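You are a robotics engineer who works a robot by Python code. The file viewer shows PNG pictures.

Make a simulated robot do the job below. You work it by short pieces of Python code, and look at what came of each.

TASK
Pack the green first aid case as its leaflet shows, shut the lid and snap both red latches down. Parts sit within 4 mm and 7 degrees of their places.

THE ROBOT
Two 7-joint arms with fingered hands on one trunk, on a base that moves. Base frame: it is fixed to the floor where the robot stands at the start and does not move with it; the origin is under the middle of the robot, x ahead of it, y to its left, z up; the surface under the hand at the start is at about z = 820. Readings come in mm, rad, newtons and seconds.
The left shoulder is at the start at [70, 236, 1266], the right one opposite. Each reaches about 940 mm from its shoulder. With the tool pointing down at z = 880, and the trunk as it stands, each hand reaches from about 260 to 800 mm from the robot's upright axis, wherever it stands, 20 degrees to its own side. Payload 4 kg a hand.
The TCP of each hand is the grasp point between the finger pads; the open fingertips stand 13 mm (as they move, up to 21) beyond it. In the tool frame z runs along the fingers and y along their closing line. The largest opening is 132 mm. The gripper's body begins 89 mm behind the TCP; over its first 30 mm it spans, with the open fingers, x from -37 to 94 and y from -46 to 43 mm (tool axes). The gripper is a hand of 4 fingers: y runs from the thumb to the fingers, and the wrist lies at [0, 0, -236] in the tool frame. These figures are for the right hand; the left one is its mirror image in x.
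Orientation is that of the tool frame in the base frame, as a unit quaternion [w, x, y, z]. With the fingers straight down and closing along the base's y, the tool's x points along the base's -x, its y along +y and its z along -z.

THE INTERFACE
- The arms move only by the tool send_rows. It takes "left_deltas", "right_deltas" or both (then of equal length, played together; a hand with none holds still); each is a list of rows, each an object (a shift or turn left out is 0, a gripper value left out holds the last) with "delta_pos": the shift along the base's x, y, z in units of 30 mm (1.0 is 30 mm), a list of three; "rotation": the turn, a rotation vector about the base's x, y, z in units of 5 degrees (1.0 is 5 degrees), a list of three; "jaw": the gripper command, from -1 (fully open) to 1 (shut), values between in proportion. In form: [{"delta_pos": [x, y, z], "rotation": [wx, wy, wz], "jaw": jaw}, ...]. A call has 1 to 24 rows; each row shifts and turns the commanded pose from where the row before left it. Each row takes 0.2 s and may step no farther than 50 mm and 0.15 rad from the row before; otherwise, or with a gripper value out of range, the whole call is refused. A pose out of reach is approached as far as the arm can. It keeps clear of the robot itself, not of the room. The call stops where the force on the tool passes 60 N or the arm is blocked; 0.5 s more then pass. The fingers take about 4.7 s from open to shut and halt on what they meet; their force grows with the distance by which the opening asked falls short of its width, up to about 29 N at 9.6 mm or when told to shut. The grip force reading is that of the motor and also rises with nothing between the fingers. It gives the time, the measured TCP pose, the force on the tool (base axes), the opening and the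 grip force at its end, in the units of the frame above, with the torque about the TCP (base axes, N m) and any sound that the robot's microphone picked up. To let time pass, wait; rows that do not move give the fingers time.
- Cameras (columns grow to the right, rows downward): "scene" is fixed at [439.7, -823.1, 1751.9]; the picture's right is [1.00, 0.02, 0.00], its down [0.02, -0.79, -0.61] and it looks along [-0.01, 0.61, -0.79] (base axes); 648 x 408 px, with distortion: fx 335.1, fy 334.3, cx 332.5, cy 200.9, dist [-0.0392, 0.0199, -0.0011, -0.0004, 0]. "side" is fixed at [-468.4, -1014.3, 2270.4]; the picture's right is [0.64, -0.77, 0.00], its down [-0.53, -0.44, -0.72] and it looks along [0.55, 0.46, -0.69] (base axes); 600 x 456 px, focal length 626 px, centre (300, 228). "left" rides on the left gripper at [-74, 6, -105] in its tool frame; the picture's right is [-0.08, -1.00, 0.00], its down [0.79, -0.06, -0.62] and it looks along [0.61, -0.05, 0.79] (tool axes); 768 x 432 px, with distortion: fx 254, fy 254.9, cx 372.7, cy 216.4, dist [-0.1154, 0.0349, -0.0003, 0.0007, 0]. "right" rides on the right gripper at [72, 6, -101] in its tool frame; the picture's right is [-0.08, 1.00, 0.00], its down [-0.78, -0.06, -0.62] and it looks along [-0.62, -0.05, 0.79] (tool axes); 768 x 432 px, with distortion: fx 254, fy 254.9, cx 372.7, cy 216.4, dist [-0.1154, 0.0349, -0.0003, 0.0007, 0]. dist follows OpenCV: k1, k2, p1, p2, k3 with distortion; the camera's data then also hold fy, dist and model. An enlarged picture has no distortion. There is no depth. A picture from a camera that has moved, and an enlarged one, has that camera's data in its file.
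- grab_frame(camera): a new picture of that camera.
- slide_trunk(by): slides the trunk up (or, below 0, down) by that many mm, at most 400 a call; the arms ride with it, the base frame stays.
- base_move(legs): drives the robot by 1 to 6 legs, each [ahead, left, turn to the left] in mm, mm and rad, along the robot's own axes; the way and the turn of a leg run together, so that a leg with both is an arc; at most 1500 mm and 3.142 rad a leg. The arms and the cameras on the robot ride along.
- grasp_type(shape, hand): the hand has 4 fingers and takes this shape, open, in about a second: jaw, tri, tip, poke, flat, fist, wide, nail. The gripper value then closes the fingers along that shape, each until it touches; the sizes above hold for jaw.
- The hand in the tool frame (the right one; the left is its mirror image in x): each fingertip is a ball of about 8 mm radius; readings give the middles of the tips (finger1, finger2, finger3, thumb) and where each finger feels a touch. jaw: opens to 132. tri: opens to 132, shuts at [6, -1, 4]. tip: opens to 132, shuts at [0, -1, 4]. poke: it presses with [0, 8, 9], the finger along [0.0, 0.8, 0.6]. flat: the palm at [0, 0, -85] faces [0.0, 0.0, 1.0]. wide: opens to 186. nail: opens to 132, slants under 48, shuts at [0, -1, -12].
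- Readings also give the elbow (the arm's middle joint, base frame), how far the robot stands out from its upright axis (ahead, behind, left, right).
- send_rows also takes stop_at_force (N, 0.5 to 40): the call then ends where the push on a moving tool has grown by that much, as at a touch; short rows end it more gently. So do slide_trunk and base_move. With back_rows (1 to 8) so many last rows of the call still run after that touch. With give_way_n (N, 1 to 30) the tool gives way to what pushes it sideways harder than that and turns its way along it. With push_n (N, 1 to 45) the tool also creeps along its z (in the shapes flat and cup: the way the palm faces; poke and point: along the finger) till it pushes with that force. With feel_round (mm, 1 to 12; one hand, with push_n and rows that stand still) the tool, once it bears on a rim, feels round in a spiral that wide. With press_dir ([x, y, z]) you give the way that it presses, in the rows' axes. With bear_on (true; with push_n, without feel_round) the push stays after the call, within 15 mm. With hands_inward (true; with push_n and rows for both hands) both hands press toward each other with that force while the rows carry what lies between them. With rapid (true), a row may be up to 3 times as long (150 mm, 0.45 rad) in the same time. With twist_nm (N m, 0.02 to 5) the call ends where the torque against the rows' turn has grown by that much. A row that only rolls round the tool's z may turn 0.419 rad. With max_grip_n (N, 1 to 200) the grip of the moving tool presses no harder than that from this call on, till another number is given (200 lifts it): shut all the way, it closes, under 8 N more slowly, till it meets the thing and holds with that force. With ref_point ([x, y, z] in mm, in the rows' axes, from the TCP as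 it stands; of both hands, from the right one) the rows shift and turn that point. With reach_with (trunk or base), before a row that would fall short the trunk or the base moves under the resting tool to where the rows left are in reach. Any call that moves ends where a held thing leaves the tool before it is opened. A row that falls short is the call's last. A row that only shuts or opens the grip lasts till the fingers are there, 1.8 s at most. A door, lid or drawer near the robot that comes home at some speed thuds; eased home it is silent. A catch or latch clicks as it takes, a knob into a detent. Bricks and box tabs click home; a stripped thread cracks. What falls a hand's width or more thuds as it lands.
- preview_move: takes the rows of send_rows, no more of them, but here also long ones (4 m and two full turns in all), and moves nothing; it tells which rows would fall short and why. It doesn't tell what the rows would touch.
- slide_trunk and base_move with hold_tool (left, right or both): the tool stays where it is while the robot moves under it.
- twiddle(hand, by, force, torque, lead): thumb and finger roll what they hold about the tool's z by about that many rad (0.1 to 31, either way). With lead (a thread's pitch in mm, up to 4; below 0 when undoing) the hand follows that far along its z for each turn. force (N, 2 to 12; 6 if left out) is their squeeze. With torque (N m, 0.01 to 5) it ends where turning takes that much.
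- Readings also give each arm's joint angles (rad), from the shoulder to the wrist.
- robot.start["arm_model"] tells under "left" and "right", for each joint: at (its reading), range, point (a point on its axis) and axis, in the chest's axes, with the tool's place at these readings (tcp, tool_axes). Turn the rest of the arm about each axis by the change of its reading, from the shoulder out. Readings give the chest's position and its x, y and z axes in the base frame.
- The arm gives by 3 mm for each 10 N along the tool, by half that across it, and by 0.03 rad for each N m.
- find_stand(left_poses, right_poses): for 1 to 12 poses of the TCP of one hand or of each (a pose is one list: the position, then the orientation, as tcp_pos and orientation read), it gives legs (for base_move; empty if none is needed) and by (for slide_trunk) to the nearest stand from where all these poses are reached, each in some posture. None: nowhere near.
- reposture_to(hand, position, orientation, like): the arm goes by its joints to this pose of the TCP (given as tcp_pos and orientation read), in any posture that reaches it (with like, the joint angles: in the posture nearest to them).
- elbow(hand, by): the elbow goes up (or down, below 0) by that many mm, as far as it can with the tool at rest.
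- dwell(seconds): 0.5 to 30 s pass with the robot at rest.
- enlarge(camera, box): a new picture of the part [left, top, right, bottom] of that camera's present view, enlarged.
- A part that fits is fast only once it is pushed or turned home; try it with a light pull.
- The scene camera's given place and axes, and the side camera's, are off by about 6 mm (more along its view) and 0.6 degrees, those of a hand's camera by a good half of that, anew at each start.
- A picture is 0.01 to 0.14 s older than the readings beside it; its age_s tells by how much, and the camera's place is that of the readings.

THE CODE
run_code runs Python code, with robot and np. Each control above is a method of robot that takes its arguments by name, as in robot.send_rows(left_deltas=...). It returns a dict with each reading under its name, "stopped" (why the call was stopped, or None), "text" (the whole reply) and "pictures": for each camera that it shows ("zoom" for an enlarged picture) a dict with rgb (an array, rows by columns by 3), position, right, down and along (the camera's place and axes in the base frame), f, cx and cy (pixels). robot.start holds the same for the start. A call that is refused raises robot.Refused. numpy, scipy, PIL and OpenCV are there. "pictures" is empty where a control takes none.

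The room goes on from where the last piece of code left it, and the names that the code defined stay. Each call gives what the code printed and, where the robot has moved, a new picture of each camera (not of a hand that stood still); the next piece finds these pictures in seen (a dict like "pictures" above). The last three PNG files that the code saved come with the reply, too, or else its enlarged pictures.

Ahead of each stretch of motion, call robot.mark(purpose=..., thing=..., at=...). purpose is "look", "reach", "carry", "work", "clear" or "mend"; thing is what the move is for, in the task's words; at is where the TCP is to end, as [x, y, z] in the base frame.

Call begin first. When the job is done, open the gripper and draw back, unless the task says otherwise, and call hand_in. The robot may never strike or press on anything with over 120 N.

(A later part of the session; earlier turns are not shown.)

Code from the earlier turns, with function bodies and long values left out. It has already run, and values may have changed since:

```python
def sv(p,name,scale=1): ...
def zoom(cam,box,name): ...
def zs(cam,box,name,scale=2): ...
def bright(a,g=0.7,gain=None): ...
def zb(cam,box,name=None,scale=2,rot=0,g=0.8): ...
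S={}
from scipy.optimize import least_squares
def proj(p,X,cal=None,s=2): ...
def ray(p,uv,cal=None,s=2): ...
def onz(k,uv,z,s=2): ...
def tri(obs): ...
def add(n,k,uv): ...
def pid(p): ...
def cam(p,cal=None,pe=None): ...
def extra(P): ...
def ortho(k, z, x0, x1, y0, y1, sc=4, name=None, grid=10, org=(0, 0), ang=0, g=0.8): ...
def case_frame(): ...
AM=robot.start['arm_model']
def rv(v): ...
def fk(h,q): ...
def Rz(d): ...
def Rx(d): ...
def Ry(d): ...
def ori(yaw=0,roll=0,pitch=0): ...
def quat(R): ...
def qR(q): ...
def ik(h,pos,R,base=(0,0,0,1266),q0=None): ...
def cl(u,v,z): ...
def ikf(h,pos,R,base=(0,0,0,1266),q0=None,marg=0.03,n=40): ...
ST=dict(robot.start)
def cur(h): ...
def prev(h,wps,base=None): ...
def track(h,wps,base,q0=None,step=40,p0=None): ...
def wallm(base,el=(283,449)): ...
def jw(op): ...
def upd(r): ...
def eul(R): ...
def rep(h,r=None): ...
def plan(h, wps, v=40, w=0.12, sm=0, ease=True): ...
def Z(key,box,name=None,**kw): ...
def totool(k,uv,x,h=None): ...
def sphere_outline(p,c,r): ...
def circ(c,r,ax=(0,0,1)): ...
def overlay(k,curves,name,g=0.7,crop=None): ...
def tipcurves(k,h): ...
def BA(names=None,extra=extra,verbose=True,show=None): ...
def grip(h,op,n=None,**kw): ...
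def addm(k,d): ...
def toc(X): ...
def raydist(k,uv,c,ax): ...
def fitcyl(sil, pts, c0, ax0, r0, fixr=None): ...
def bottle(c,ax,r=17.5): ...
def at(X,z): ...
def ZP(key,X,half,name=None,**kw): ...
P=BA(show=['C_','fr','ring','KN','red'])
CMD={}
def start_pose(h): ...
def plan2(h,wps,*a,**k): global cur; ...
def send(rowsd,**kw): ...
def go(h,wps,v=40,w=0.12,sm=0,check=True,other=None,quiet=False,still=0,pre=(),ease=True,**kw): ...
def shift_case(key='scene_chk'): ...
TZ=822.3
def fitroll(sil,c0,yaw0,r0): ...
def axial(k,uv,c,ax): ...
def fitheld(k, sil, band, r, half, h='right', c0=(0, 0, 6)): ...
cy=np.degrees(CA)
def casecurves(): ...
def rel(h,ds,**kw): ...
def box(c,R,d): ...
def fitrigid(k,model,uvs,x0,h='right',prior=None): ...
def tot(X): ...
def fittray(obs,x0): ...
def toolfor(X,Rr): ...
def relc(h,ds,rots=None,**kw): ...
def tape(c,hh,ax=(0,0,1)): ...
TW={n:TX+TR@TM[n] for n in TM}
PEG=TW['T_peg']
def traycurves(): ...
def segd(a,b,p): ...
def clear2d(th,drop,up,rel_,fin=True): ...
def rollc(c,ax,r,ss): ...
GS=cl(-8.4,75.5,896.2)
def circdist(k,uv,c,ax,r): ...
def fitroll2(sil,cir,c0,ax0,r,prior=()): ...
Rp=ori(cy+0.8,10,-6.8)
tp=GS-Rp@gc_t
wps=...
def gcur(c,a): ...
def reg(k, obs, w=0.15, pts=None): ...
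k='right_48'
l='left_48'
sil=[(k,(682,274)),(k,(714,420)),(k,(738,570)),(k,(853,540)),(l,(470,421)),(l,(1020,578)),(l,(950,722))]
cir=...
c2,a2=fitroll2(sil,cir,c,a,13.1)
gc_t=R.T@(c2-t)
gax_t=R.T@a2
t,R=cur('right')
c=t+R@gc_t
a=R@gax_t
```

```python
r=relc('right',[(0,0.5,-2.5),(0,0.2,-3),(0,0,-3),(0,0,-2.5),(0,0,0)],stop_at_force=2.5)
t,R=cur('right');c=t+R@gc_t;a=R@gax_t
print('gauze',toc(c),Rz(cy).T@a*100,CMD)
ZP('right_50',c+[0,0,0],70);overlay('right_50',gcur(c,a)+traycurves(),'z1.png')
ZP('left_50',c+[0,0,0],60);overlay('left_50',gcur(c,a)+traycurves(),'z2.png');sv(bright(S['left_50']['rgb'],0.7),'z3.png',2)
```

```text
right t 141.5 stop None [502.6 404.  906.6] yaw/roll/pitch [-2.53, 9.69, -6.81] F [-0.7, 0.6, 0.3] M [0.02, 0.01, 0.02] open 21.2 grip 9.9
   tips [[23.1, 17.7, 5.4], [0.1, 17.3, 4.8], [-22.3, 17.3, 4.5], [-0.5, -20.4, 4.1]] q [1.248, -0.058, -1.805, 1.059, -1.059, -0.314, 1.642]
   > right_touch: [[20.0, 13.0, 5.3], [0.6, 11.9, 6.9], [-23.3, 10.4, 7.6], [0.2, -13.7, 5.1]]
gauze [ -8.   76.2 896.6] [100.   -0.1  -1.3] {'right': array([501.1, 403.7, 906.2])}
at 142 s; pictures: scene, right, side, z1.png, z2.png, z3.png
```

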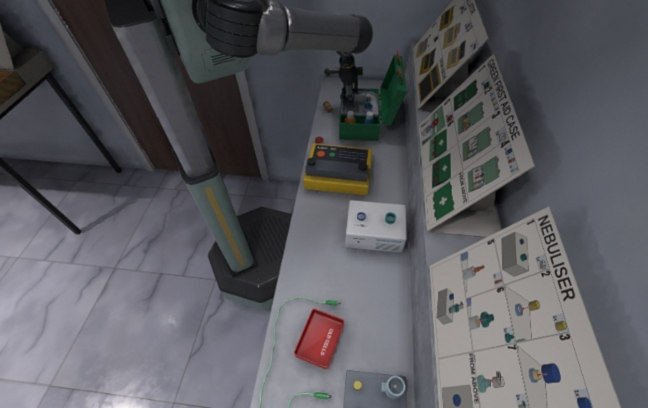

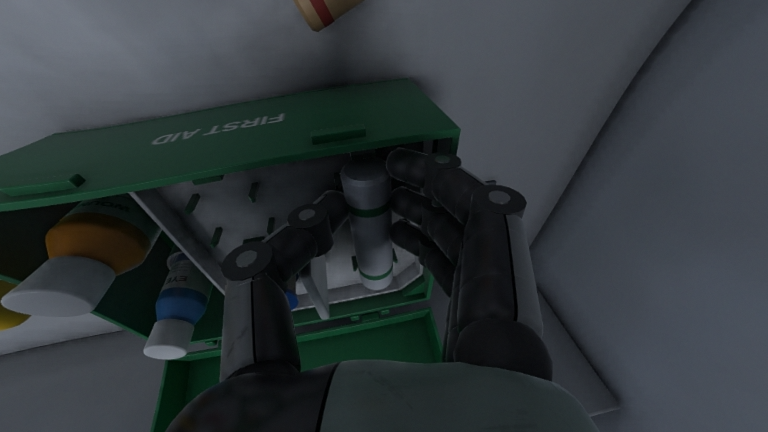

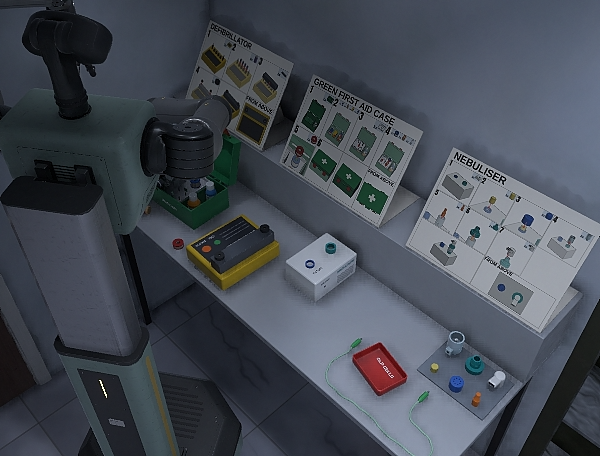

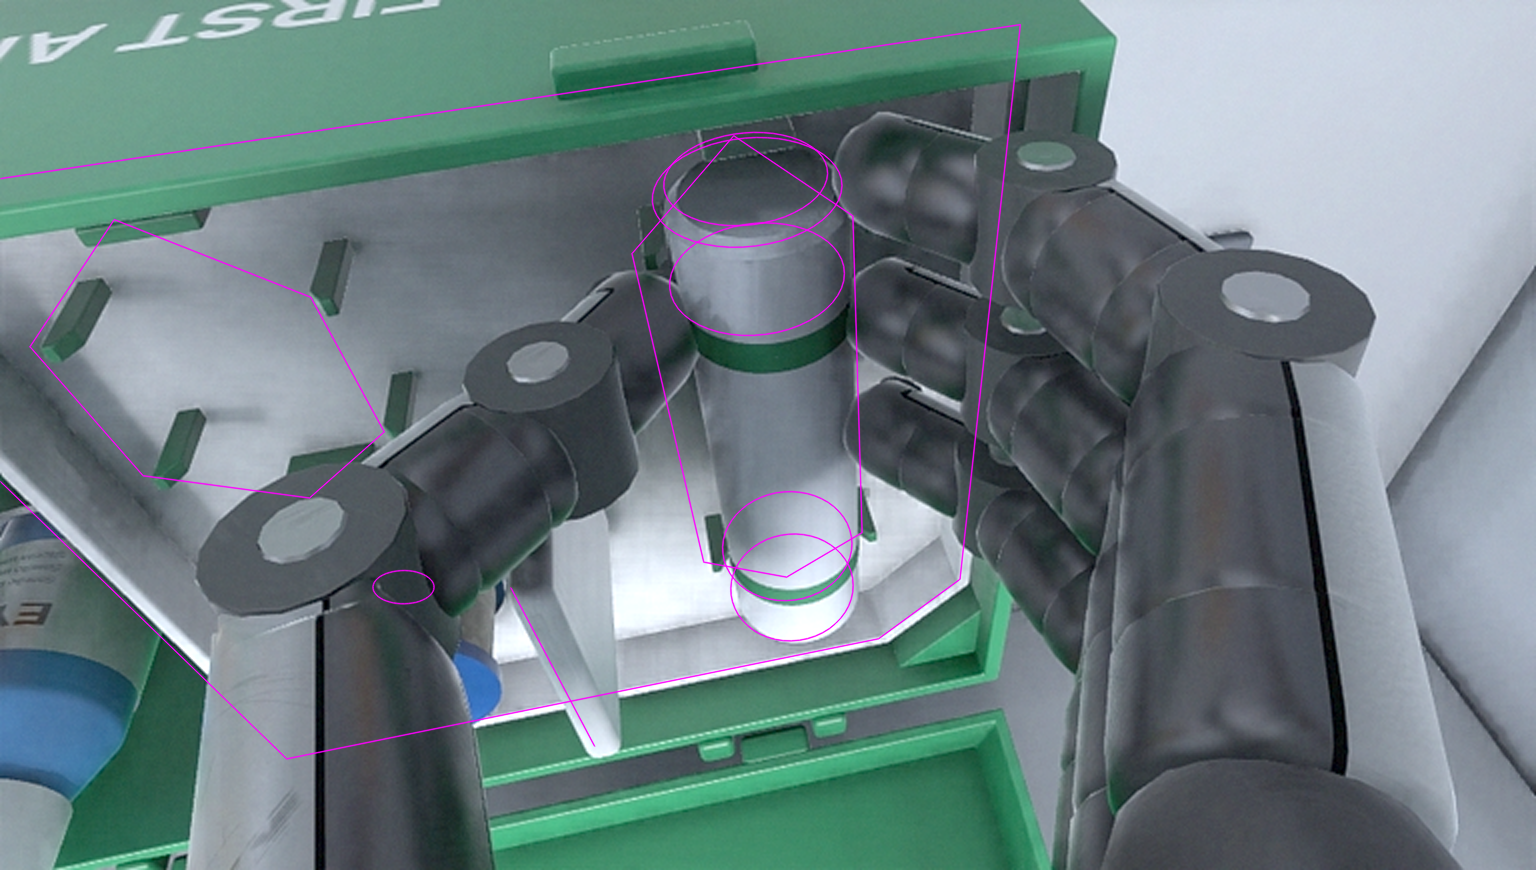

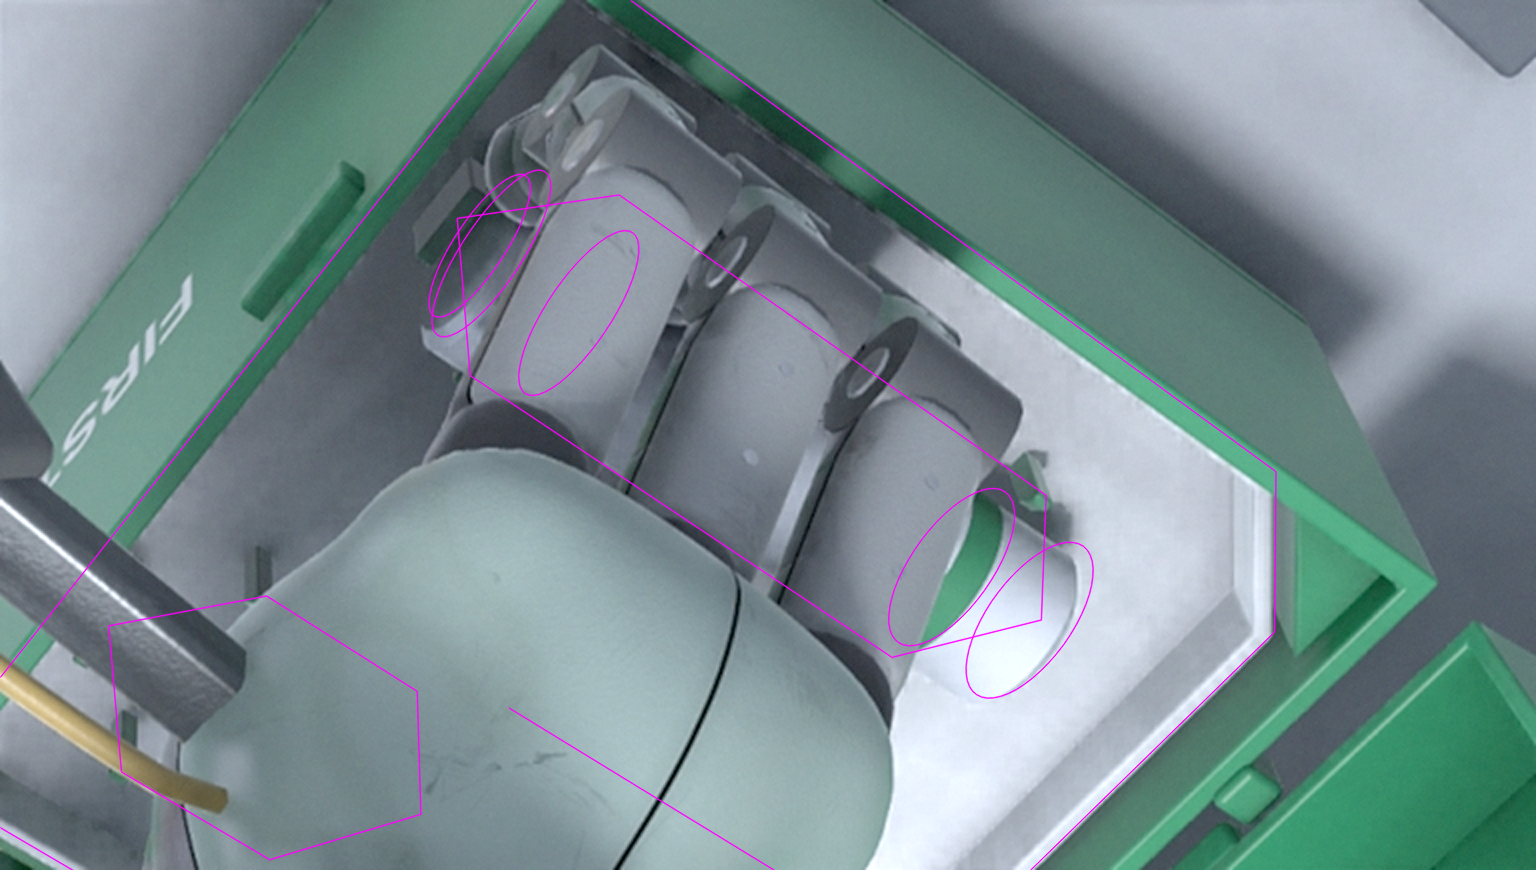

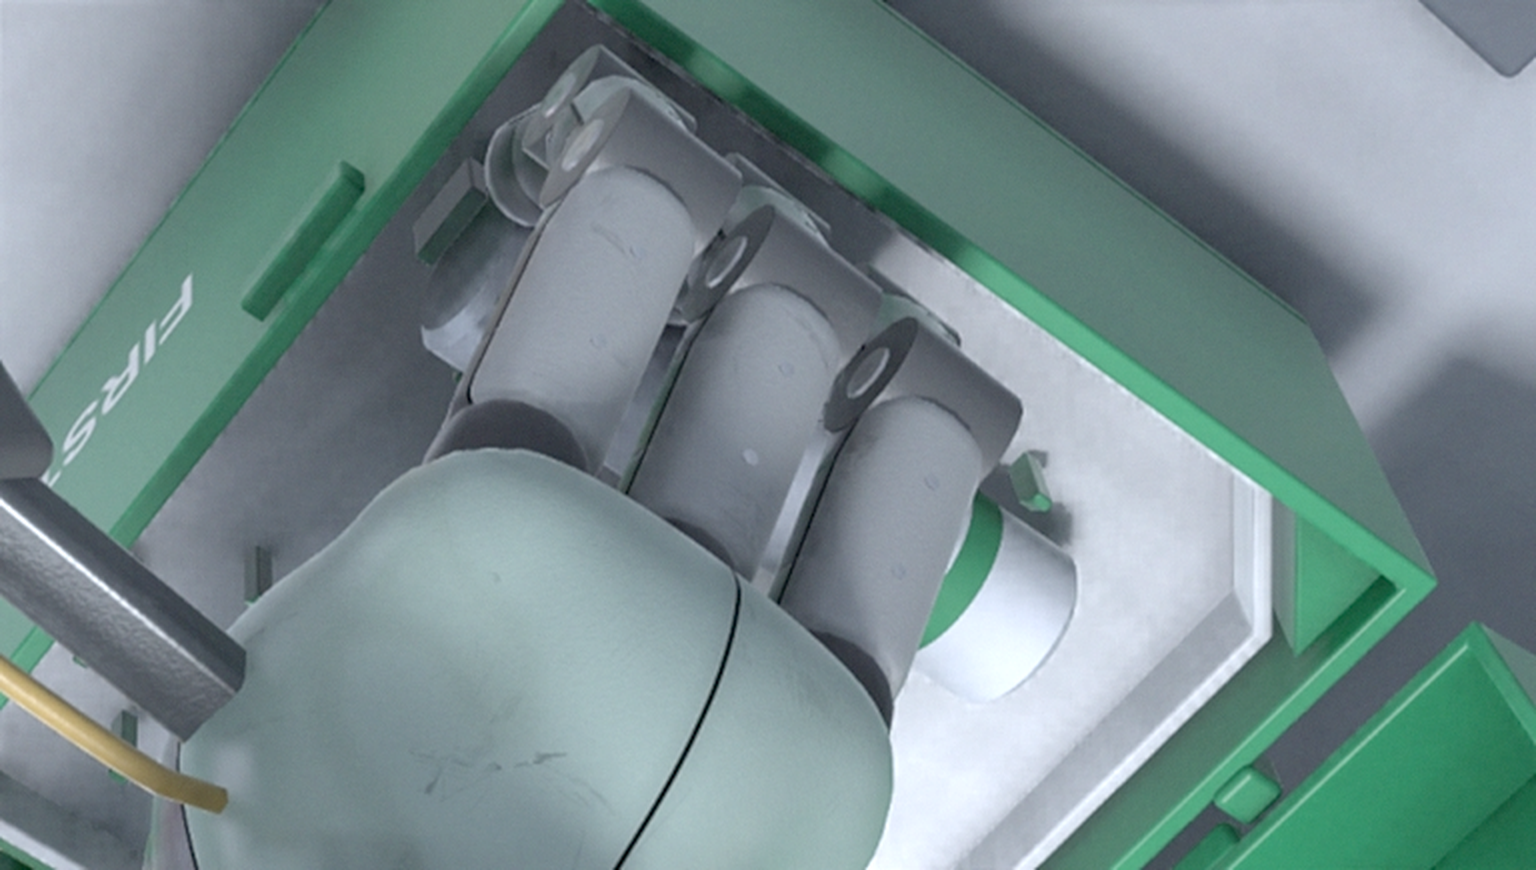

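```python
print({k:np.round(v,1).tolist() for k,v in P.items()})
RT=np.array([372.9,198.4,835.])
ZP('scene_50',RT+[60,0,30],130,'z1.png')
ZP('side_50',RT+[60,0,30],130,'z2.png')
Z('left_50f',[0,0,768,432],'z3.png');
```

```text
{'C_FL': [464.4, 449.4, 907.4], 'C_FR': [452.4, 210.6, 906.8], 'C_BR': [610.8, 203.0, 907.3], 'C_BL': [622.3, 441.3, 907.3], 'C_FRb': [452.4, 211.5, 822.9], 'C_BRb': [612.0, 204.7, 821.9], 'T_FL': [487.3, -322.4, 836.7], 'T_FR': [471.6, -479.3, 836.9], 'T_BR': [619.9, -493.7, 836.7], 'T_BL1': [616.6, -335.8, 837.0], 'T_BL2': [633.8, -356.1, 836.6], 'T_peg': [584.8, -451.5, 866.5], 'bluecap': [405.4, -339.3, 923.5], 'orangecap': [320.9, -369.3, 923.1], 'CP_FL': [364.2, -96.8, 861.5], 'CP_FR': [357.1, -142.5, 861.4], 'CP_BR': [443.1, -155.8, 861.2], 'CP_BL': [450.4, -109.6, 861.4], 'redtape': [372.9, 198.4, 834.2], 'nebring': [516.9, -232.2, 916.4], 'shock': [384.2, 71.6, 879.3], 'on': [426.0, 67.1, 879.9], 'L_BR': [616.8, 202.3, 912.7], 'L_BRt': [648.1, 199.3, 906.3], 'L_FR': [655.4, 202.6, 1063.6], 'L_FRt': [685.6, 198.6, 1060.2], 'T_FRb': [471.4, -479.3, 821.6], 'T_FLb': [486.8, -322.3, 821.6], 'CP_FRb': [356.8, -143.6, 821.9], 'CP_BRb': [442.4, -156.6, 821.7], 'fin_F': [528.3, -405.3, 874.3], 'fin_B': [579.0, -410.0, 873.2], 'bluetape': [648.6, 50.5, 844.8], 'pinBL': [580.2, 420.0, 847.8], 'pinBR': [578.1, 372.1, 847.1], 'pinFL': [496.5, 424.4, 847.4], 'pinFR': [494.1, 376.4, 846.9], 'frBL': [587.0, 355.4, 838.4], 'frFL': [491.5, 360.3, 838.1], 'stopF': [480.5, 401.4, 842.7], 'stopB': [594.2, 395.5, 843.2], 'frBR': [584.2, 300.0, 838.5], 'frFR': [488.9, 305.1, 838.9], 'ringB': [571.9, 242.7, 856.7], 'ringO': [496.3, 246.7, 856.4]}
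at 142 s; pictures: z1.png, z2.png, z3.png
```

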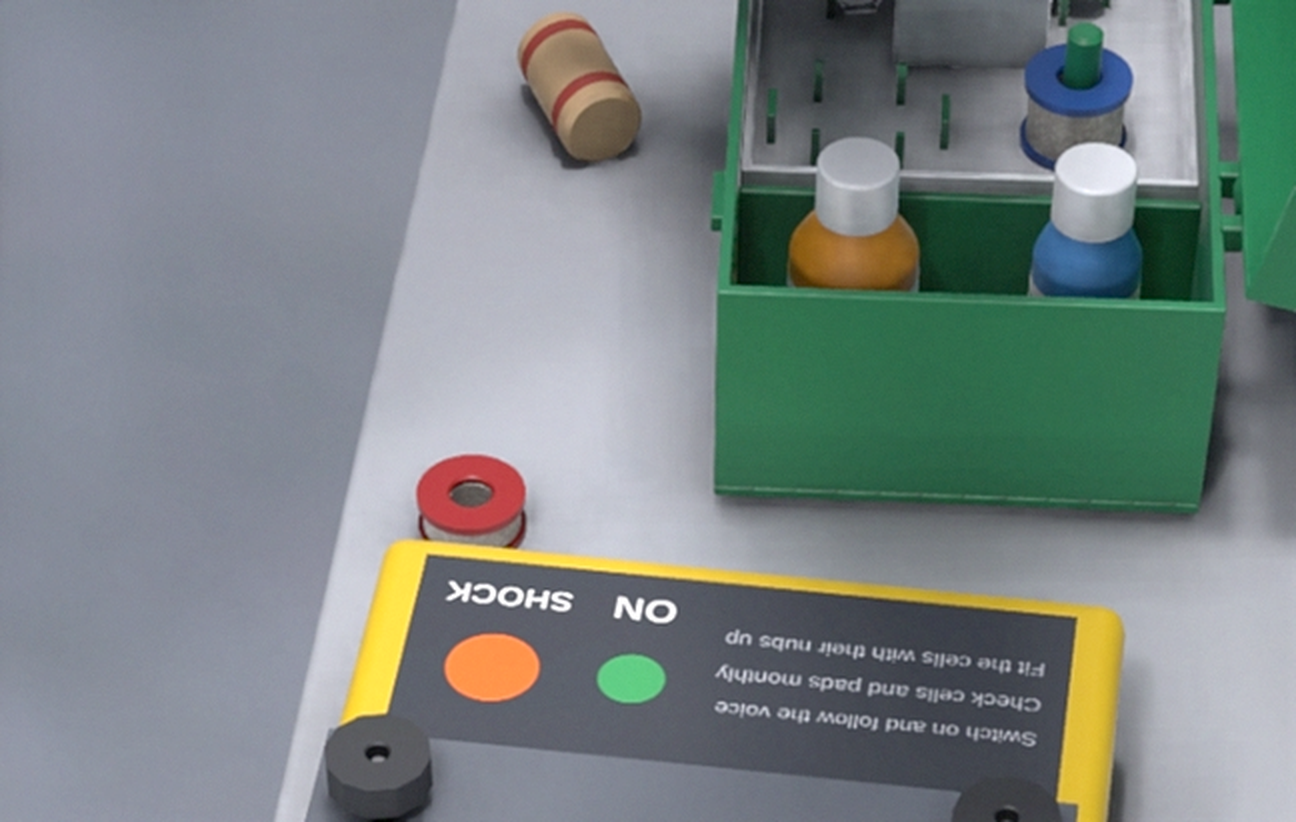

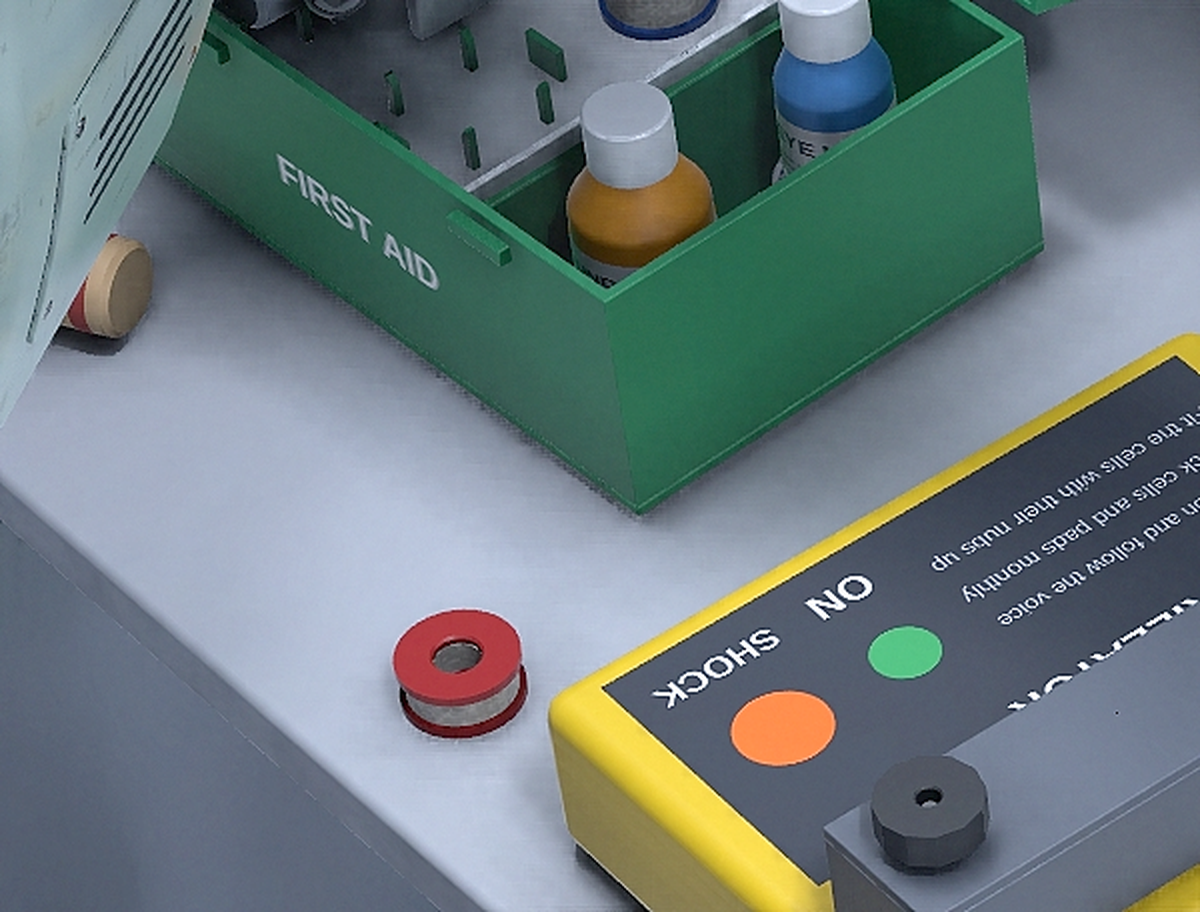

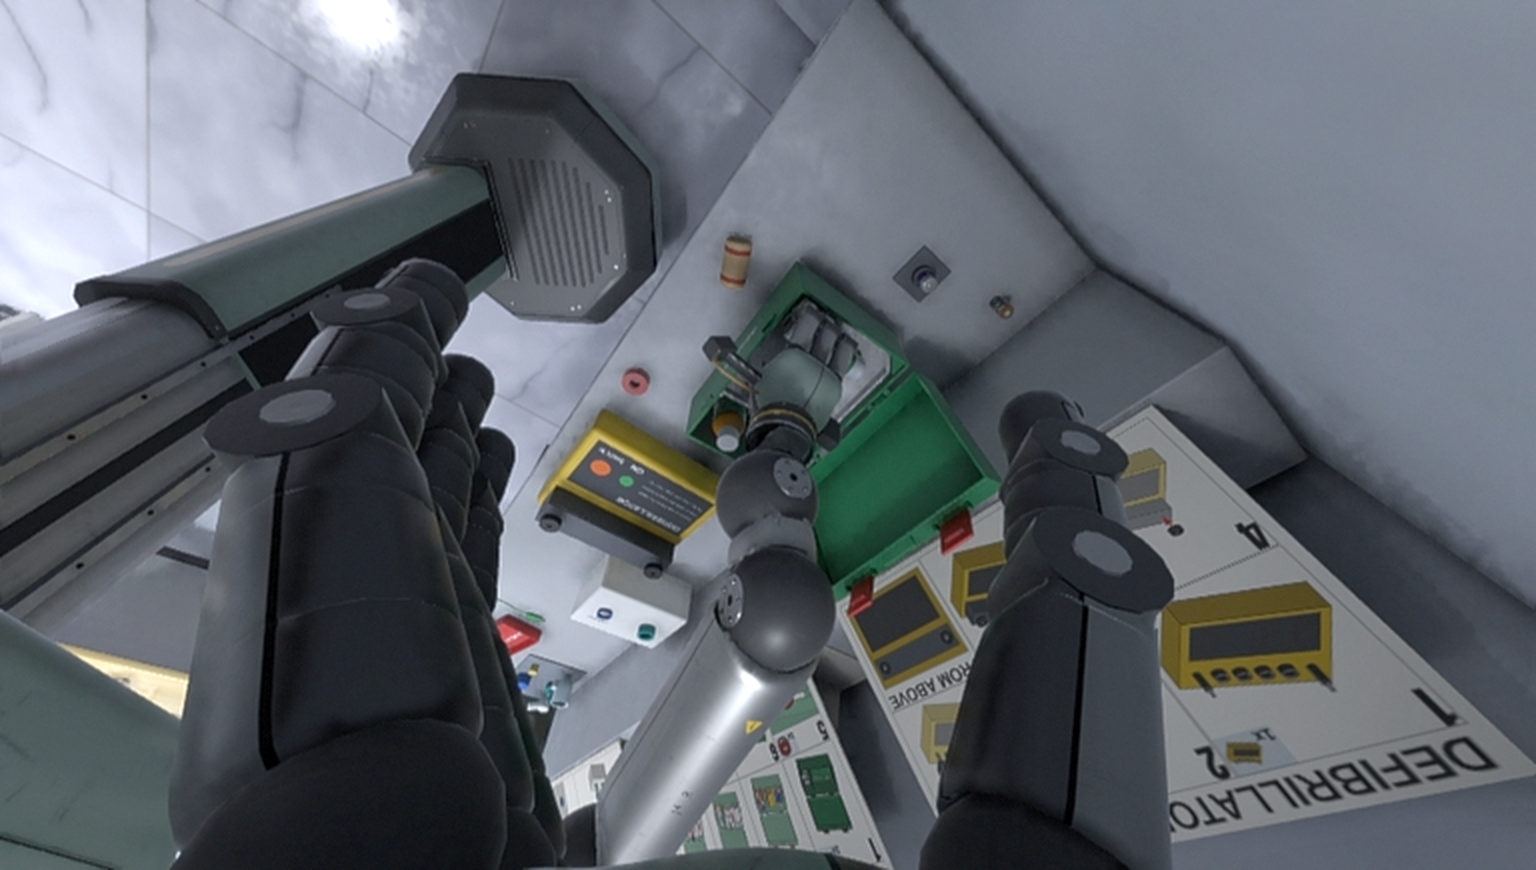

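```python
BC=np.array([405,412,837.5])
ZP('left_51',BC,45,'z1.png')
ZP('scene_51',BC,45,'z2.png')
ZP('left_52',RT,45,'z3.png');
```

```text
at 142 s; pictures: z1.png, z2.png, z3.png
```

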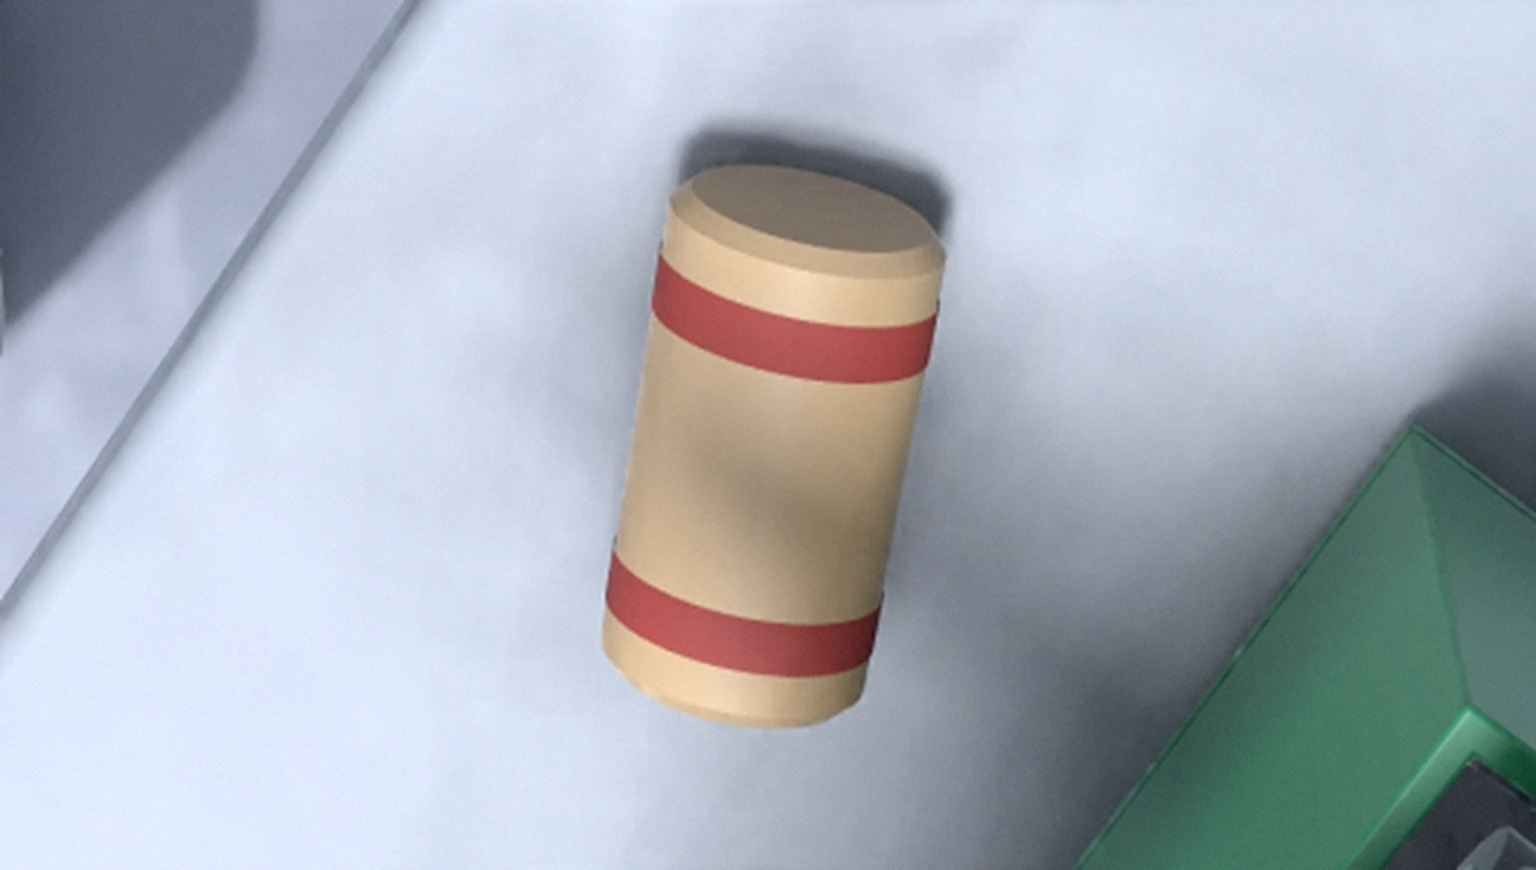

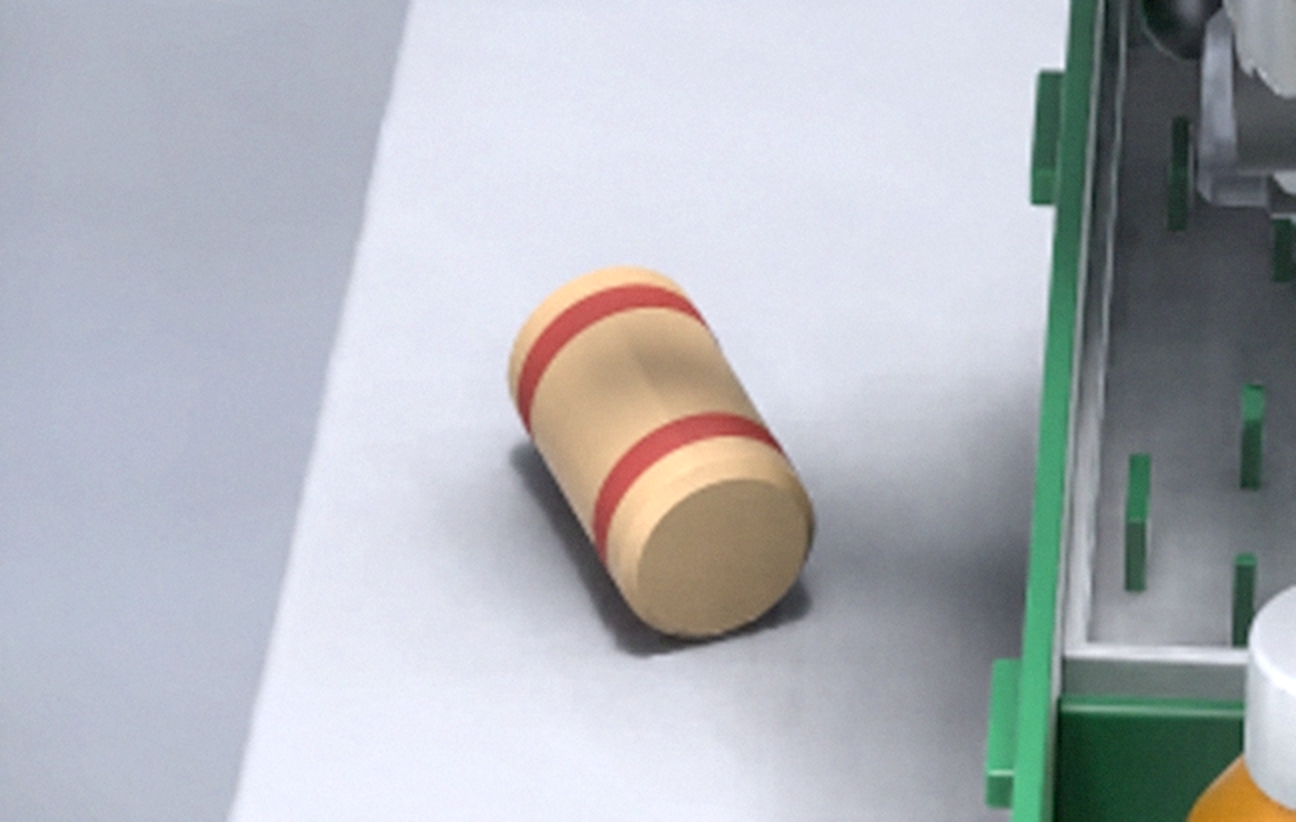

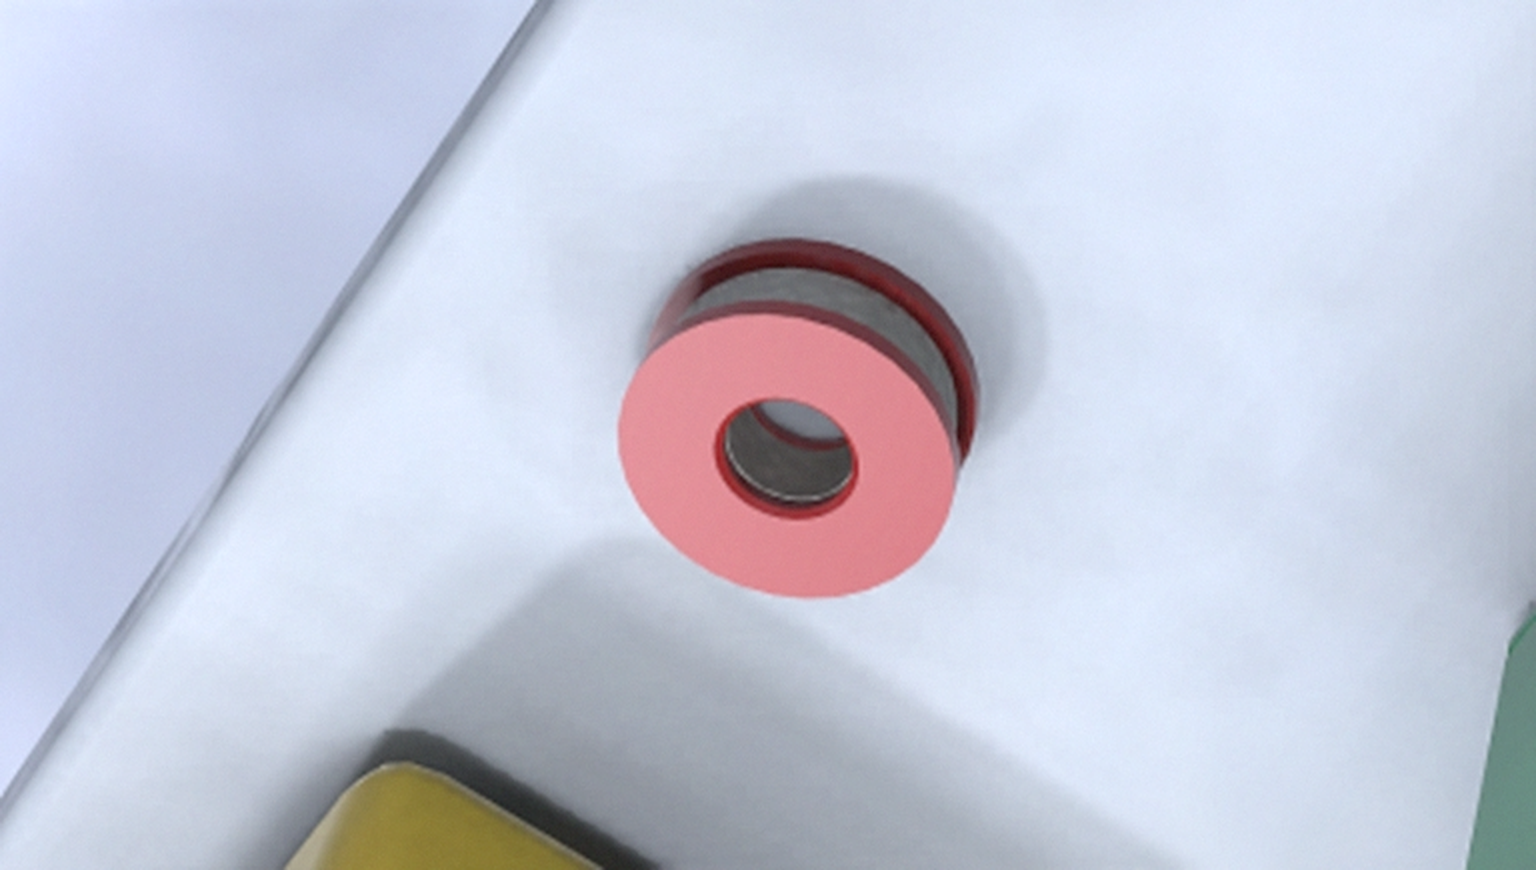

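```python
l='left_51'
for kk in ('left_51','left_52'):
    S[kk].setdefault('position0',np.array(S[kk]['position'],float));S[kk]['position']=S[kk]['position0']+[0,1.0,1.0]
print(onz(l,(1469,708),907.3),P['C_FL'],onz(l,(1415,428),TZ))
sil=[(l,(666,225)),(l,(640,400)),(l,(620,520)),(l,(602,640)),(l,(943,275)),(l,(915,430)),(l,(888,570)),(l,(864,690))]
bc,bax,br=fitroll(sil,BC,112,15.2);print(bc,np.degrees(np.arctan2(bax[1],bax[0])),br)
def axpos(k,uv,c,ax,r):
    o,d=ray(S[k],uv);M=np.eye(3)-np.outer(ax,ax);A=M@d;B=M@(o-c);a_=A@A;b_=2*A@B;c_=B@B-r*r;s=(-b_-np.sqrt(b_*b_-4*a_*c_))/(2*a_);return (o+d*s-c)@ax
ss=[axpos(l,uv,bc,bax,br) for uv in [(810,272),(800,320),(790,375),(750,619),(740,671),(733,716)]];print(np.round(ss,1))
e=onz(l,(812,208),bc[2]);print('end',(e-bc)@bax, e)
mid=np.mean(ss[1:5]);BC=bc+bax*mid;print(BC,np.array(ss)-mid,(e-BC)@bax)
overlay('scene_51',rollc(BC,bax,br,[-24.5,-18.5,18.5,24.5]),'z2.png')
l='left_52'
for h in (12.5,14,15,16,17):
    top=onz(l,(787,457),TZ+h);rr=np.mean([np.linalg.norm(onz(l,uv,TZ+h)-top) for uv in [(618,435),(955,478),(815,598),(765,313)]])
    print(h,top,rr,[np.linalg.norm(onz(l,uv,TZ)-at(top,TZ)) for uv in [(795,238),(900,273)]],np.linalg.norm(onz(l,(715,447),TZ+h)-onz(l,(859,467),TZ+h)))
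```

```text
[464.7 448.4 907.3] [464.4 449.4 907.4] [465.3 448.5 822.3]
[0.1, -0.1, 0.1, -0.0, -0.1, 0.1, 0.0, -0.1, 0.0]
[404.1 411.6 837.2] 111.31694053838356 14.892149410997085
[ 24.2  19.3  13.5 -12.8 -18.7 -23.8]
end 26.362696335370376 [394.4 436.2 837.2]
[404.  411.9 837.2] [ 23.9  18.9  13.2 -13.1 -19.  -24.1] 26.044048005676036
12.5 [372.6 197.  834.8] 17.998069698979798 [np.float64(19.853618915431994), np.float64(19.66966827871555)] 15.373055863012787
14 [372.5 198.  836.3] 17.949312438887297 [np.float64(18.894609363441422), np.float64(18.661269263337015)] 15.331409836763108
15 [372.4 198.7 837.3] 17.91680759882565 [np.float64(18.259826027738757), np.float64(17.990626679722535)] 15.30364581926318
16 [372.4 199.4 838.3] 17.88430275876403 [np.float64(17.62914749890993), np.float64(17.321458874711503)] 15.27588180176337
17 [372.3 200.  839.3] 17.851797918702363 [np.float64(17.003030551115398), np.float64(16.653943622346723)] 15.248117784263517
at 142 s; pictures: z2.png
```

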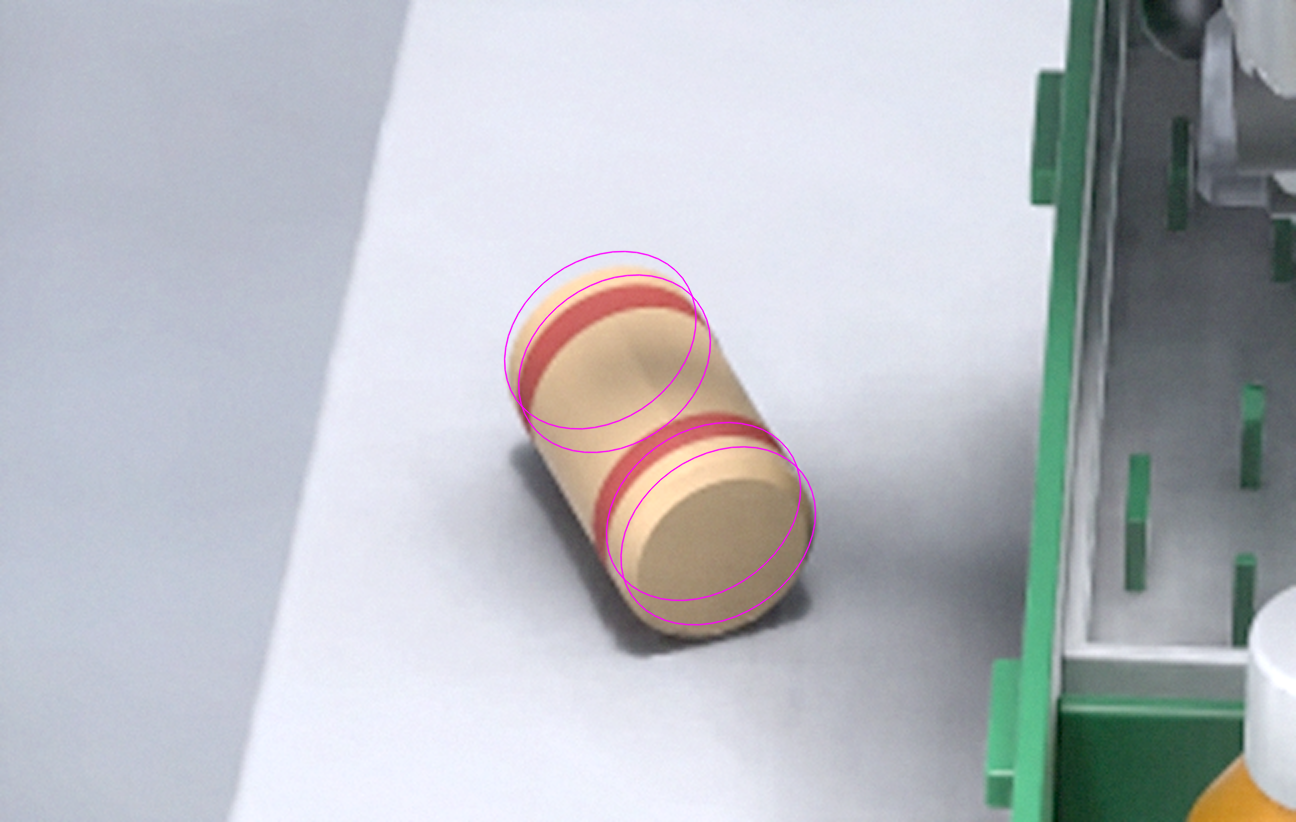

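```python
print(totool('right_45',(243,555),10.5),totool('right_45',(465,378),10.5),totool('right_45',(139,595),10.5),totool('right_45',(1115,171),33.5),totool('right_45',(1322,321),33.5))
RT=np.array([372.4,199,837.6]);BY=111.3
Rb=ori(BY,-7,6);bp=np.array([2.0,-4.0,7.5])   # bandage centre in tool frame
tbb=BC-Rb@bp;print(tbb,toc(BC))
for n,p in [('f1',(-23,30.5,5)),('f2',(0,30.5,6)),('f3',(23,30.5,5)),('th',(0,-32,4)),('thpip',(0,-55,-44)),('thpip_edge',(10.5,-66,-44))]: print(n,toc(tbb+Rb@np.array(p,float)))
print(ST['chest position'],ST['left_elbow'])
base=(47,55,29.1,ST['chest position'][2])
Rq=ori(180+cy,0,6);BS=cl(-37.3,-4.5,898)
wl=[(np.array([385,440,1100.]),ori(114,-7,3),44),(tbb+[-3,0,110],Rb),(tbb+[0,0,40],Rb),(tbb,Rb),(at(tbb,950),ori(125,-7,6)),(at(BS,965)+[-30,10,0],ori(165,-2,6)),(BS+[0,0,8],Rq)]
e,Q,E=track('left',wl,base,q0=ST['left_joint angles'])
print(np.round(e,1));print([np.round(q,2).tolist() for q in Q]);print([x[3] for x in E])
print(prev('left',wl))
t,R=cur('right')
wr=[(t+[-2,0,60],R),(np.array([440,300,975.]),ori(30,4,-3)),(at(RT,960),ori(65,0,0))]
e,Q,E=track('right',wr+[(at(RT,838),ori(70,0,0)),(at(RT,970),ori(80)),(at(PEG,970),ori(100,3,0)),(at(PEG,920),ori(100,3,0))],base,q0=ST['right_joint angles'])
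print(np.round(e,1));print([np.round(q,2).tolist() for q in Q]);print([x[3] for x in E])
print(prev('right',wr))
print([ (j['range'] if isinstance(j,dict) else j) for j in AM['left']['range']] if 'range' in AM['left'] else AM['left'].keys())
```

```text
[ 10.5 -55.  -45.5] [ 10.5 -38.7 -16. ] [ 10.5 -63.8 -50.3] [ 33.5  42.9 -15.8] [ 33.5  51.1 -47.2]
[398.4 412.8 843.9] [-137.6   79.2  837.2]
f1 [-179.1   88.1  832.9]
f2 [-169.8   67.1  834.3]
f3 [-160.9   46.1  837.6]
th [-113.5   92.5  843.9]
thpip [-100.1  104.1  894. ]
thpip_edge [-86.   98.9 896.5]
[54.3, 58.7, 1431.0] [71.6, 568.9, 1637.0]
[0. 0. 0. 0. 0. 0. 0.]
[[2.03, 0.62, -2.25, 2.08, -0.96, 0.04, -0.29], [1.69, 0.51, -2.33, 1.88, -0.72, -0.16, -0.44], [1.53, 0.45, -2.37, 1.71, -0.62, -0.19, -0.52], [1.44, 0.41, -2.38, 1.61, -0.56, -0.19, -0.56], [1.64, 0.51, -2.28, 1.87, -0.78, -0.22, -0.2], [1.55, 0.24, -2.05, 1.63, -1.02, -0.14, 0.6], [1.41, 0.14, -2.06, 1.37, -0.96, -0.13, 0.69]]
[array([ 144.1,  588.1, 1546.1]), array([ 195.2,  579.1, 1448.1]), array([ 210.8,  565.7, 1398. ]), array([ 216.7,  555.4, 1368.4]), array([ 196.4,  578.7, 1435.6]), array([ 265.2,  512.4, 1410.2]), array([ 280.4,  480.2, 1361.7])]
left hand would fall short: row 6, 7 (row 6: the arm would meet the other arm; short by 66.0 mm and 0.436 rad; the last pose is in reach with the trunk moved by -450.0 mm; with reach_with the robot looks for a place from which the rows are in reach)
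left fingertips at the last pose, as now bent (base frame): [[474.0, 250.0, 899.0], [497.0, 248.0, 902.0], [520.0, 247.0, 904.0], [504.0, 398.0, 903.0]]
[0.  0.  0.  0.  0.  0.2 0. ]
[[1.33, -0.03, -1.74, 1.15, -1.18, -0.29, 1.71], [1.39, 0.18, -1.8, 1.62, -1.24, -0.23, 1.4], [1.4, 0.26, -1.93, 1.97, -1.26, -0.31, 1.07], [1.2, 0.2, -2.08, 1.67, -1.02, -0.42, 0.73], [1.44, 0.25, -1.95, 1.99, -1.25, -0.28, 0.83], [1.5, 0.02, -2.04, 1.02, -1.14, 0.23, -0.19], [1.41, -0.03, -2.1, 0.88, -1.07, 0.24, -0.23]]
[array([ 495.4,   82.7, 1345.7]), array([ 535.5,   19.9, 1361.8]), array([ 545.3,   -4.9, 1362.5]), array([ 519.7,    0.8, 1292.4]), array([ 546.9,   -1.7, 1376.4]), array([ 514.7,   70. , 1394.9]), array([ 499.9,   82.6, 1361.3])]
every row is in reach
right fingertips at the last pose, as now bent (base frame): [[346.0, 185.0, 956.0], [355.0, 206.0, 956.0], [366.0, 226.0, 956.0], [390.0, 190.0, 958.0]]
[[-1.15192, 2.96706], [-0.40143, 2.56563], [-2.56563, 2.56563], [0.03491, 2.51327], [-1.46608, 1.46608], [-2.00713, 2.00713], [-3.00197, 3.00197]]
at 142 s; pictures: scene, side
```

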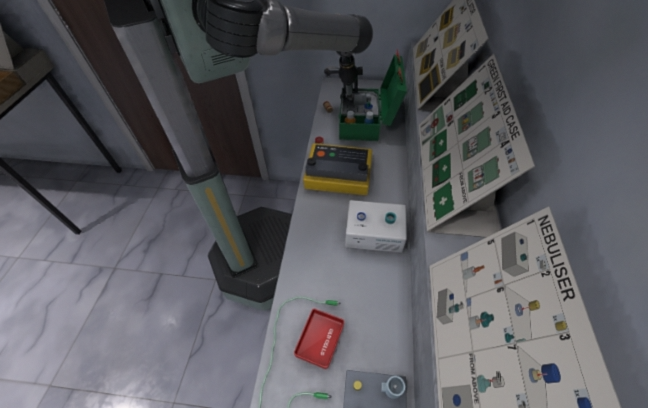

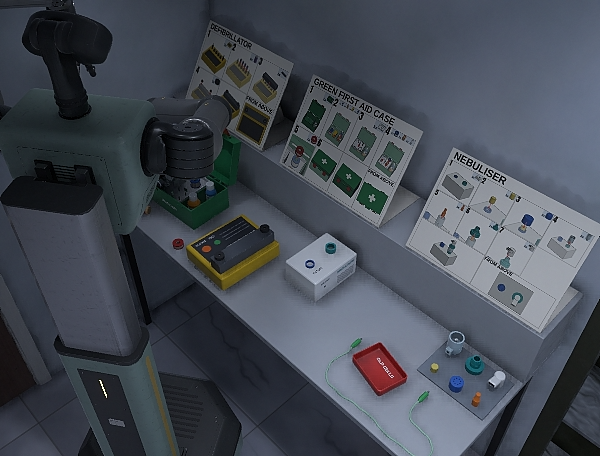

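```python
t,R=cur('right')
robot.mark(purpose='clear',thing='white gauze roll',at=(t+[-2,0,60]).tolist())
r=grip('right',31)
ZP('left_53',GS,60);overlay('left_53',gcur(GS,Rz(cy)[:,0])+traycurves(),'z1.png')
if abs(np.array(ST['right_force'])).max()<3:
    r=go('right',[(t+[-0.5,0,15],None),(t+[-3,0,55],None)],v=18)
    ZP('right_53',GS,70);overlay('right_53',gcur(GS,Rz(cy)[:,0])+traycurves(),'z2.png')
```

```text
right t 142.9 stop None [502.8 404.  906.8] yaw/roll/pitch [-2.53, 9.69, -6.81] F [-0.4, -0.7, -0.3] M [0.0, -0.02, -0.03] open 29.1 grip 0.0
   tips [[23.2, 22.9, 5.1], [0.0, 23.2, 6.1], [-23.2, 23.0, 4.8], [-0.7, -24.7, 3.6]] q [1.248, -0.058, -1.805, 1.059, -1.059, -0.314, 1.642]
   > left_mean force: [0.01, 0.19, 0.05]
   > right_mean force: [0.26, 0.28, 0.06]
5 rows; target [499.6 404.  961.6] cmd [499.2 403.9 961.4]
right t 144.3 stop None [500.  401.4 962.8] yaw/roll/pitch [-2.64, 9.82, -6.8] F [-0.4, 0.5, 0.4] M [0.02, 0.0, 0.02] open 29.2 grip 0.1
   tips [[23.2, 22.9, 5.1], [0.0, 23.2, 6.1], [-23.2, 23.0, 4.8], [-0.7, -24.7, 3.6]] q [1.323, -0.014, -1.726, 1.194, -1.182, -0.325, 1.728]
at 144 s; pictures: scene, right, side, z1.png, z2.png
```

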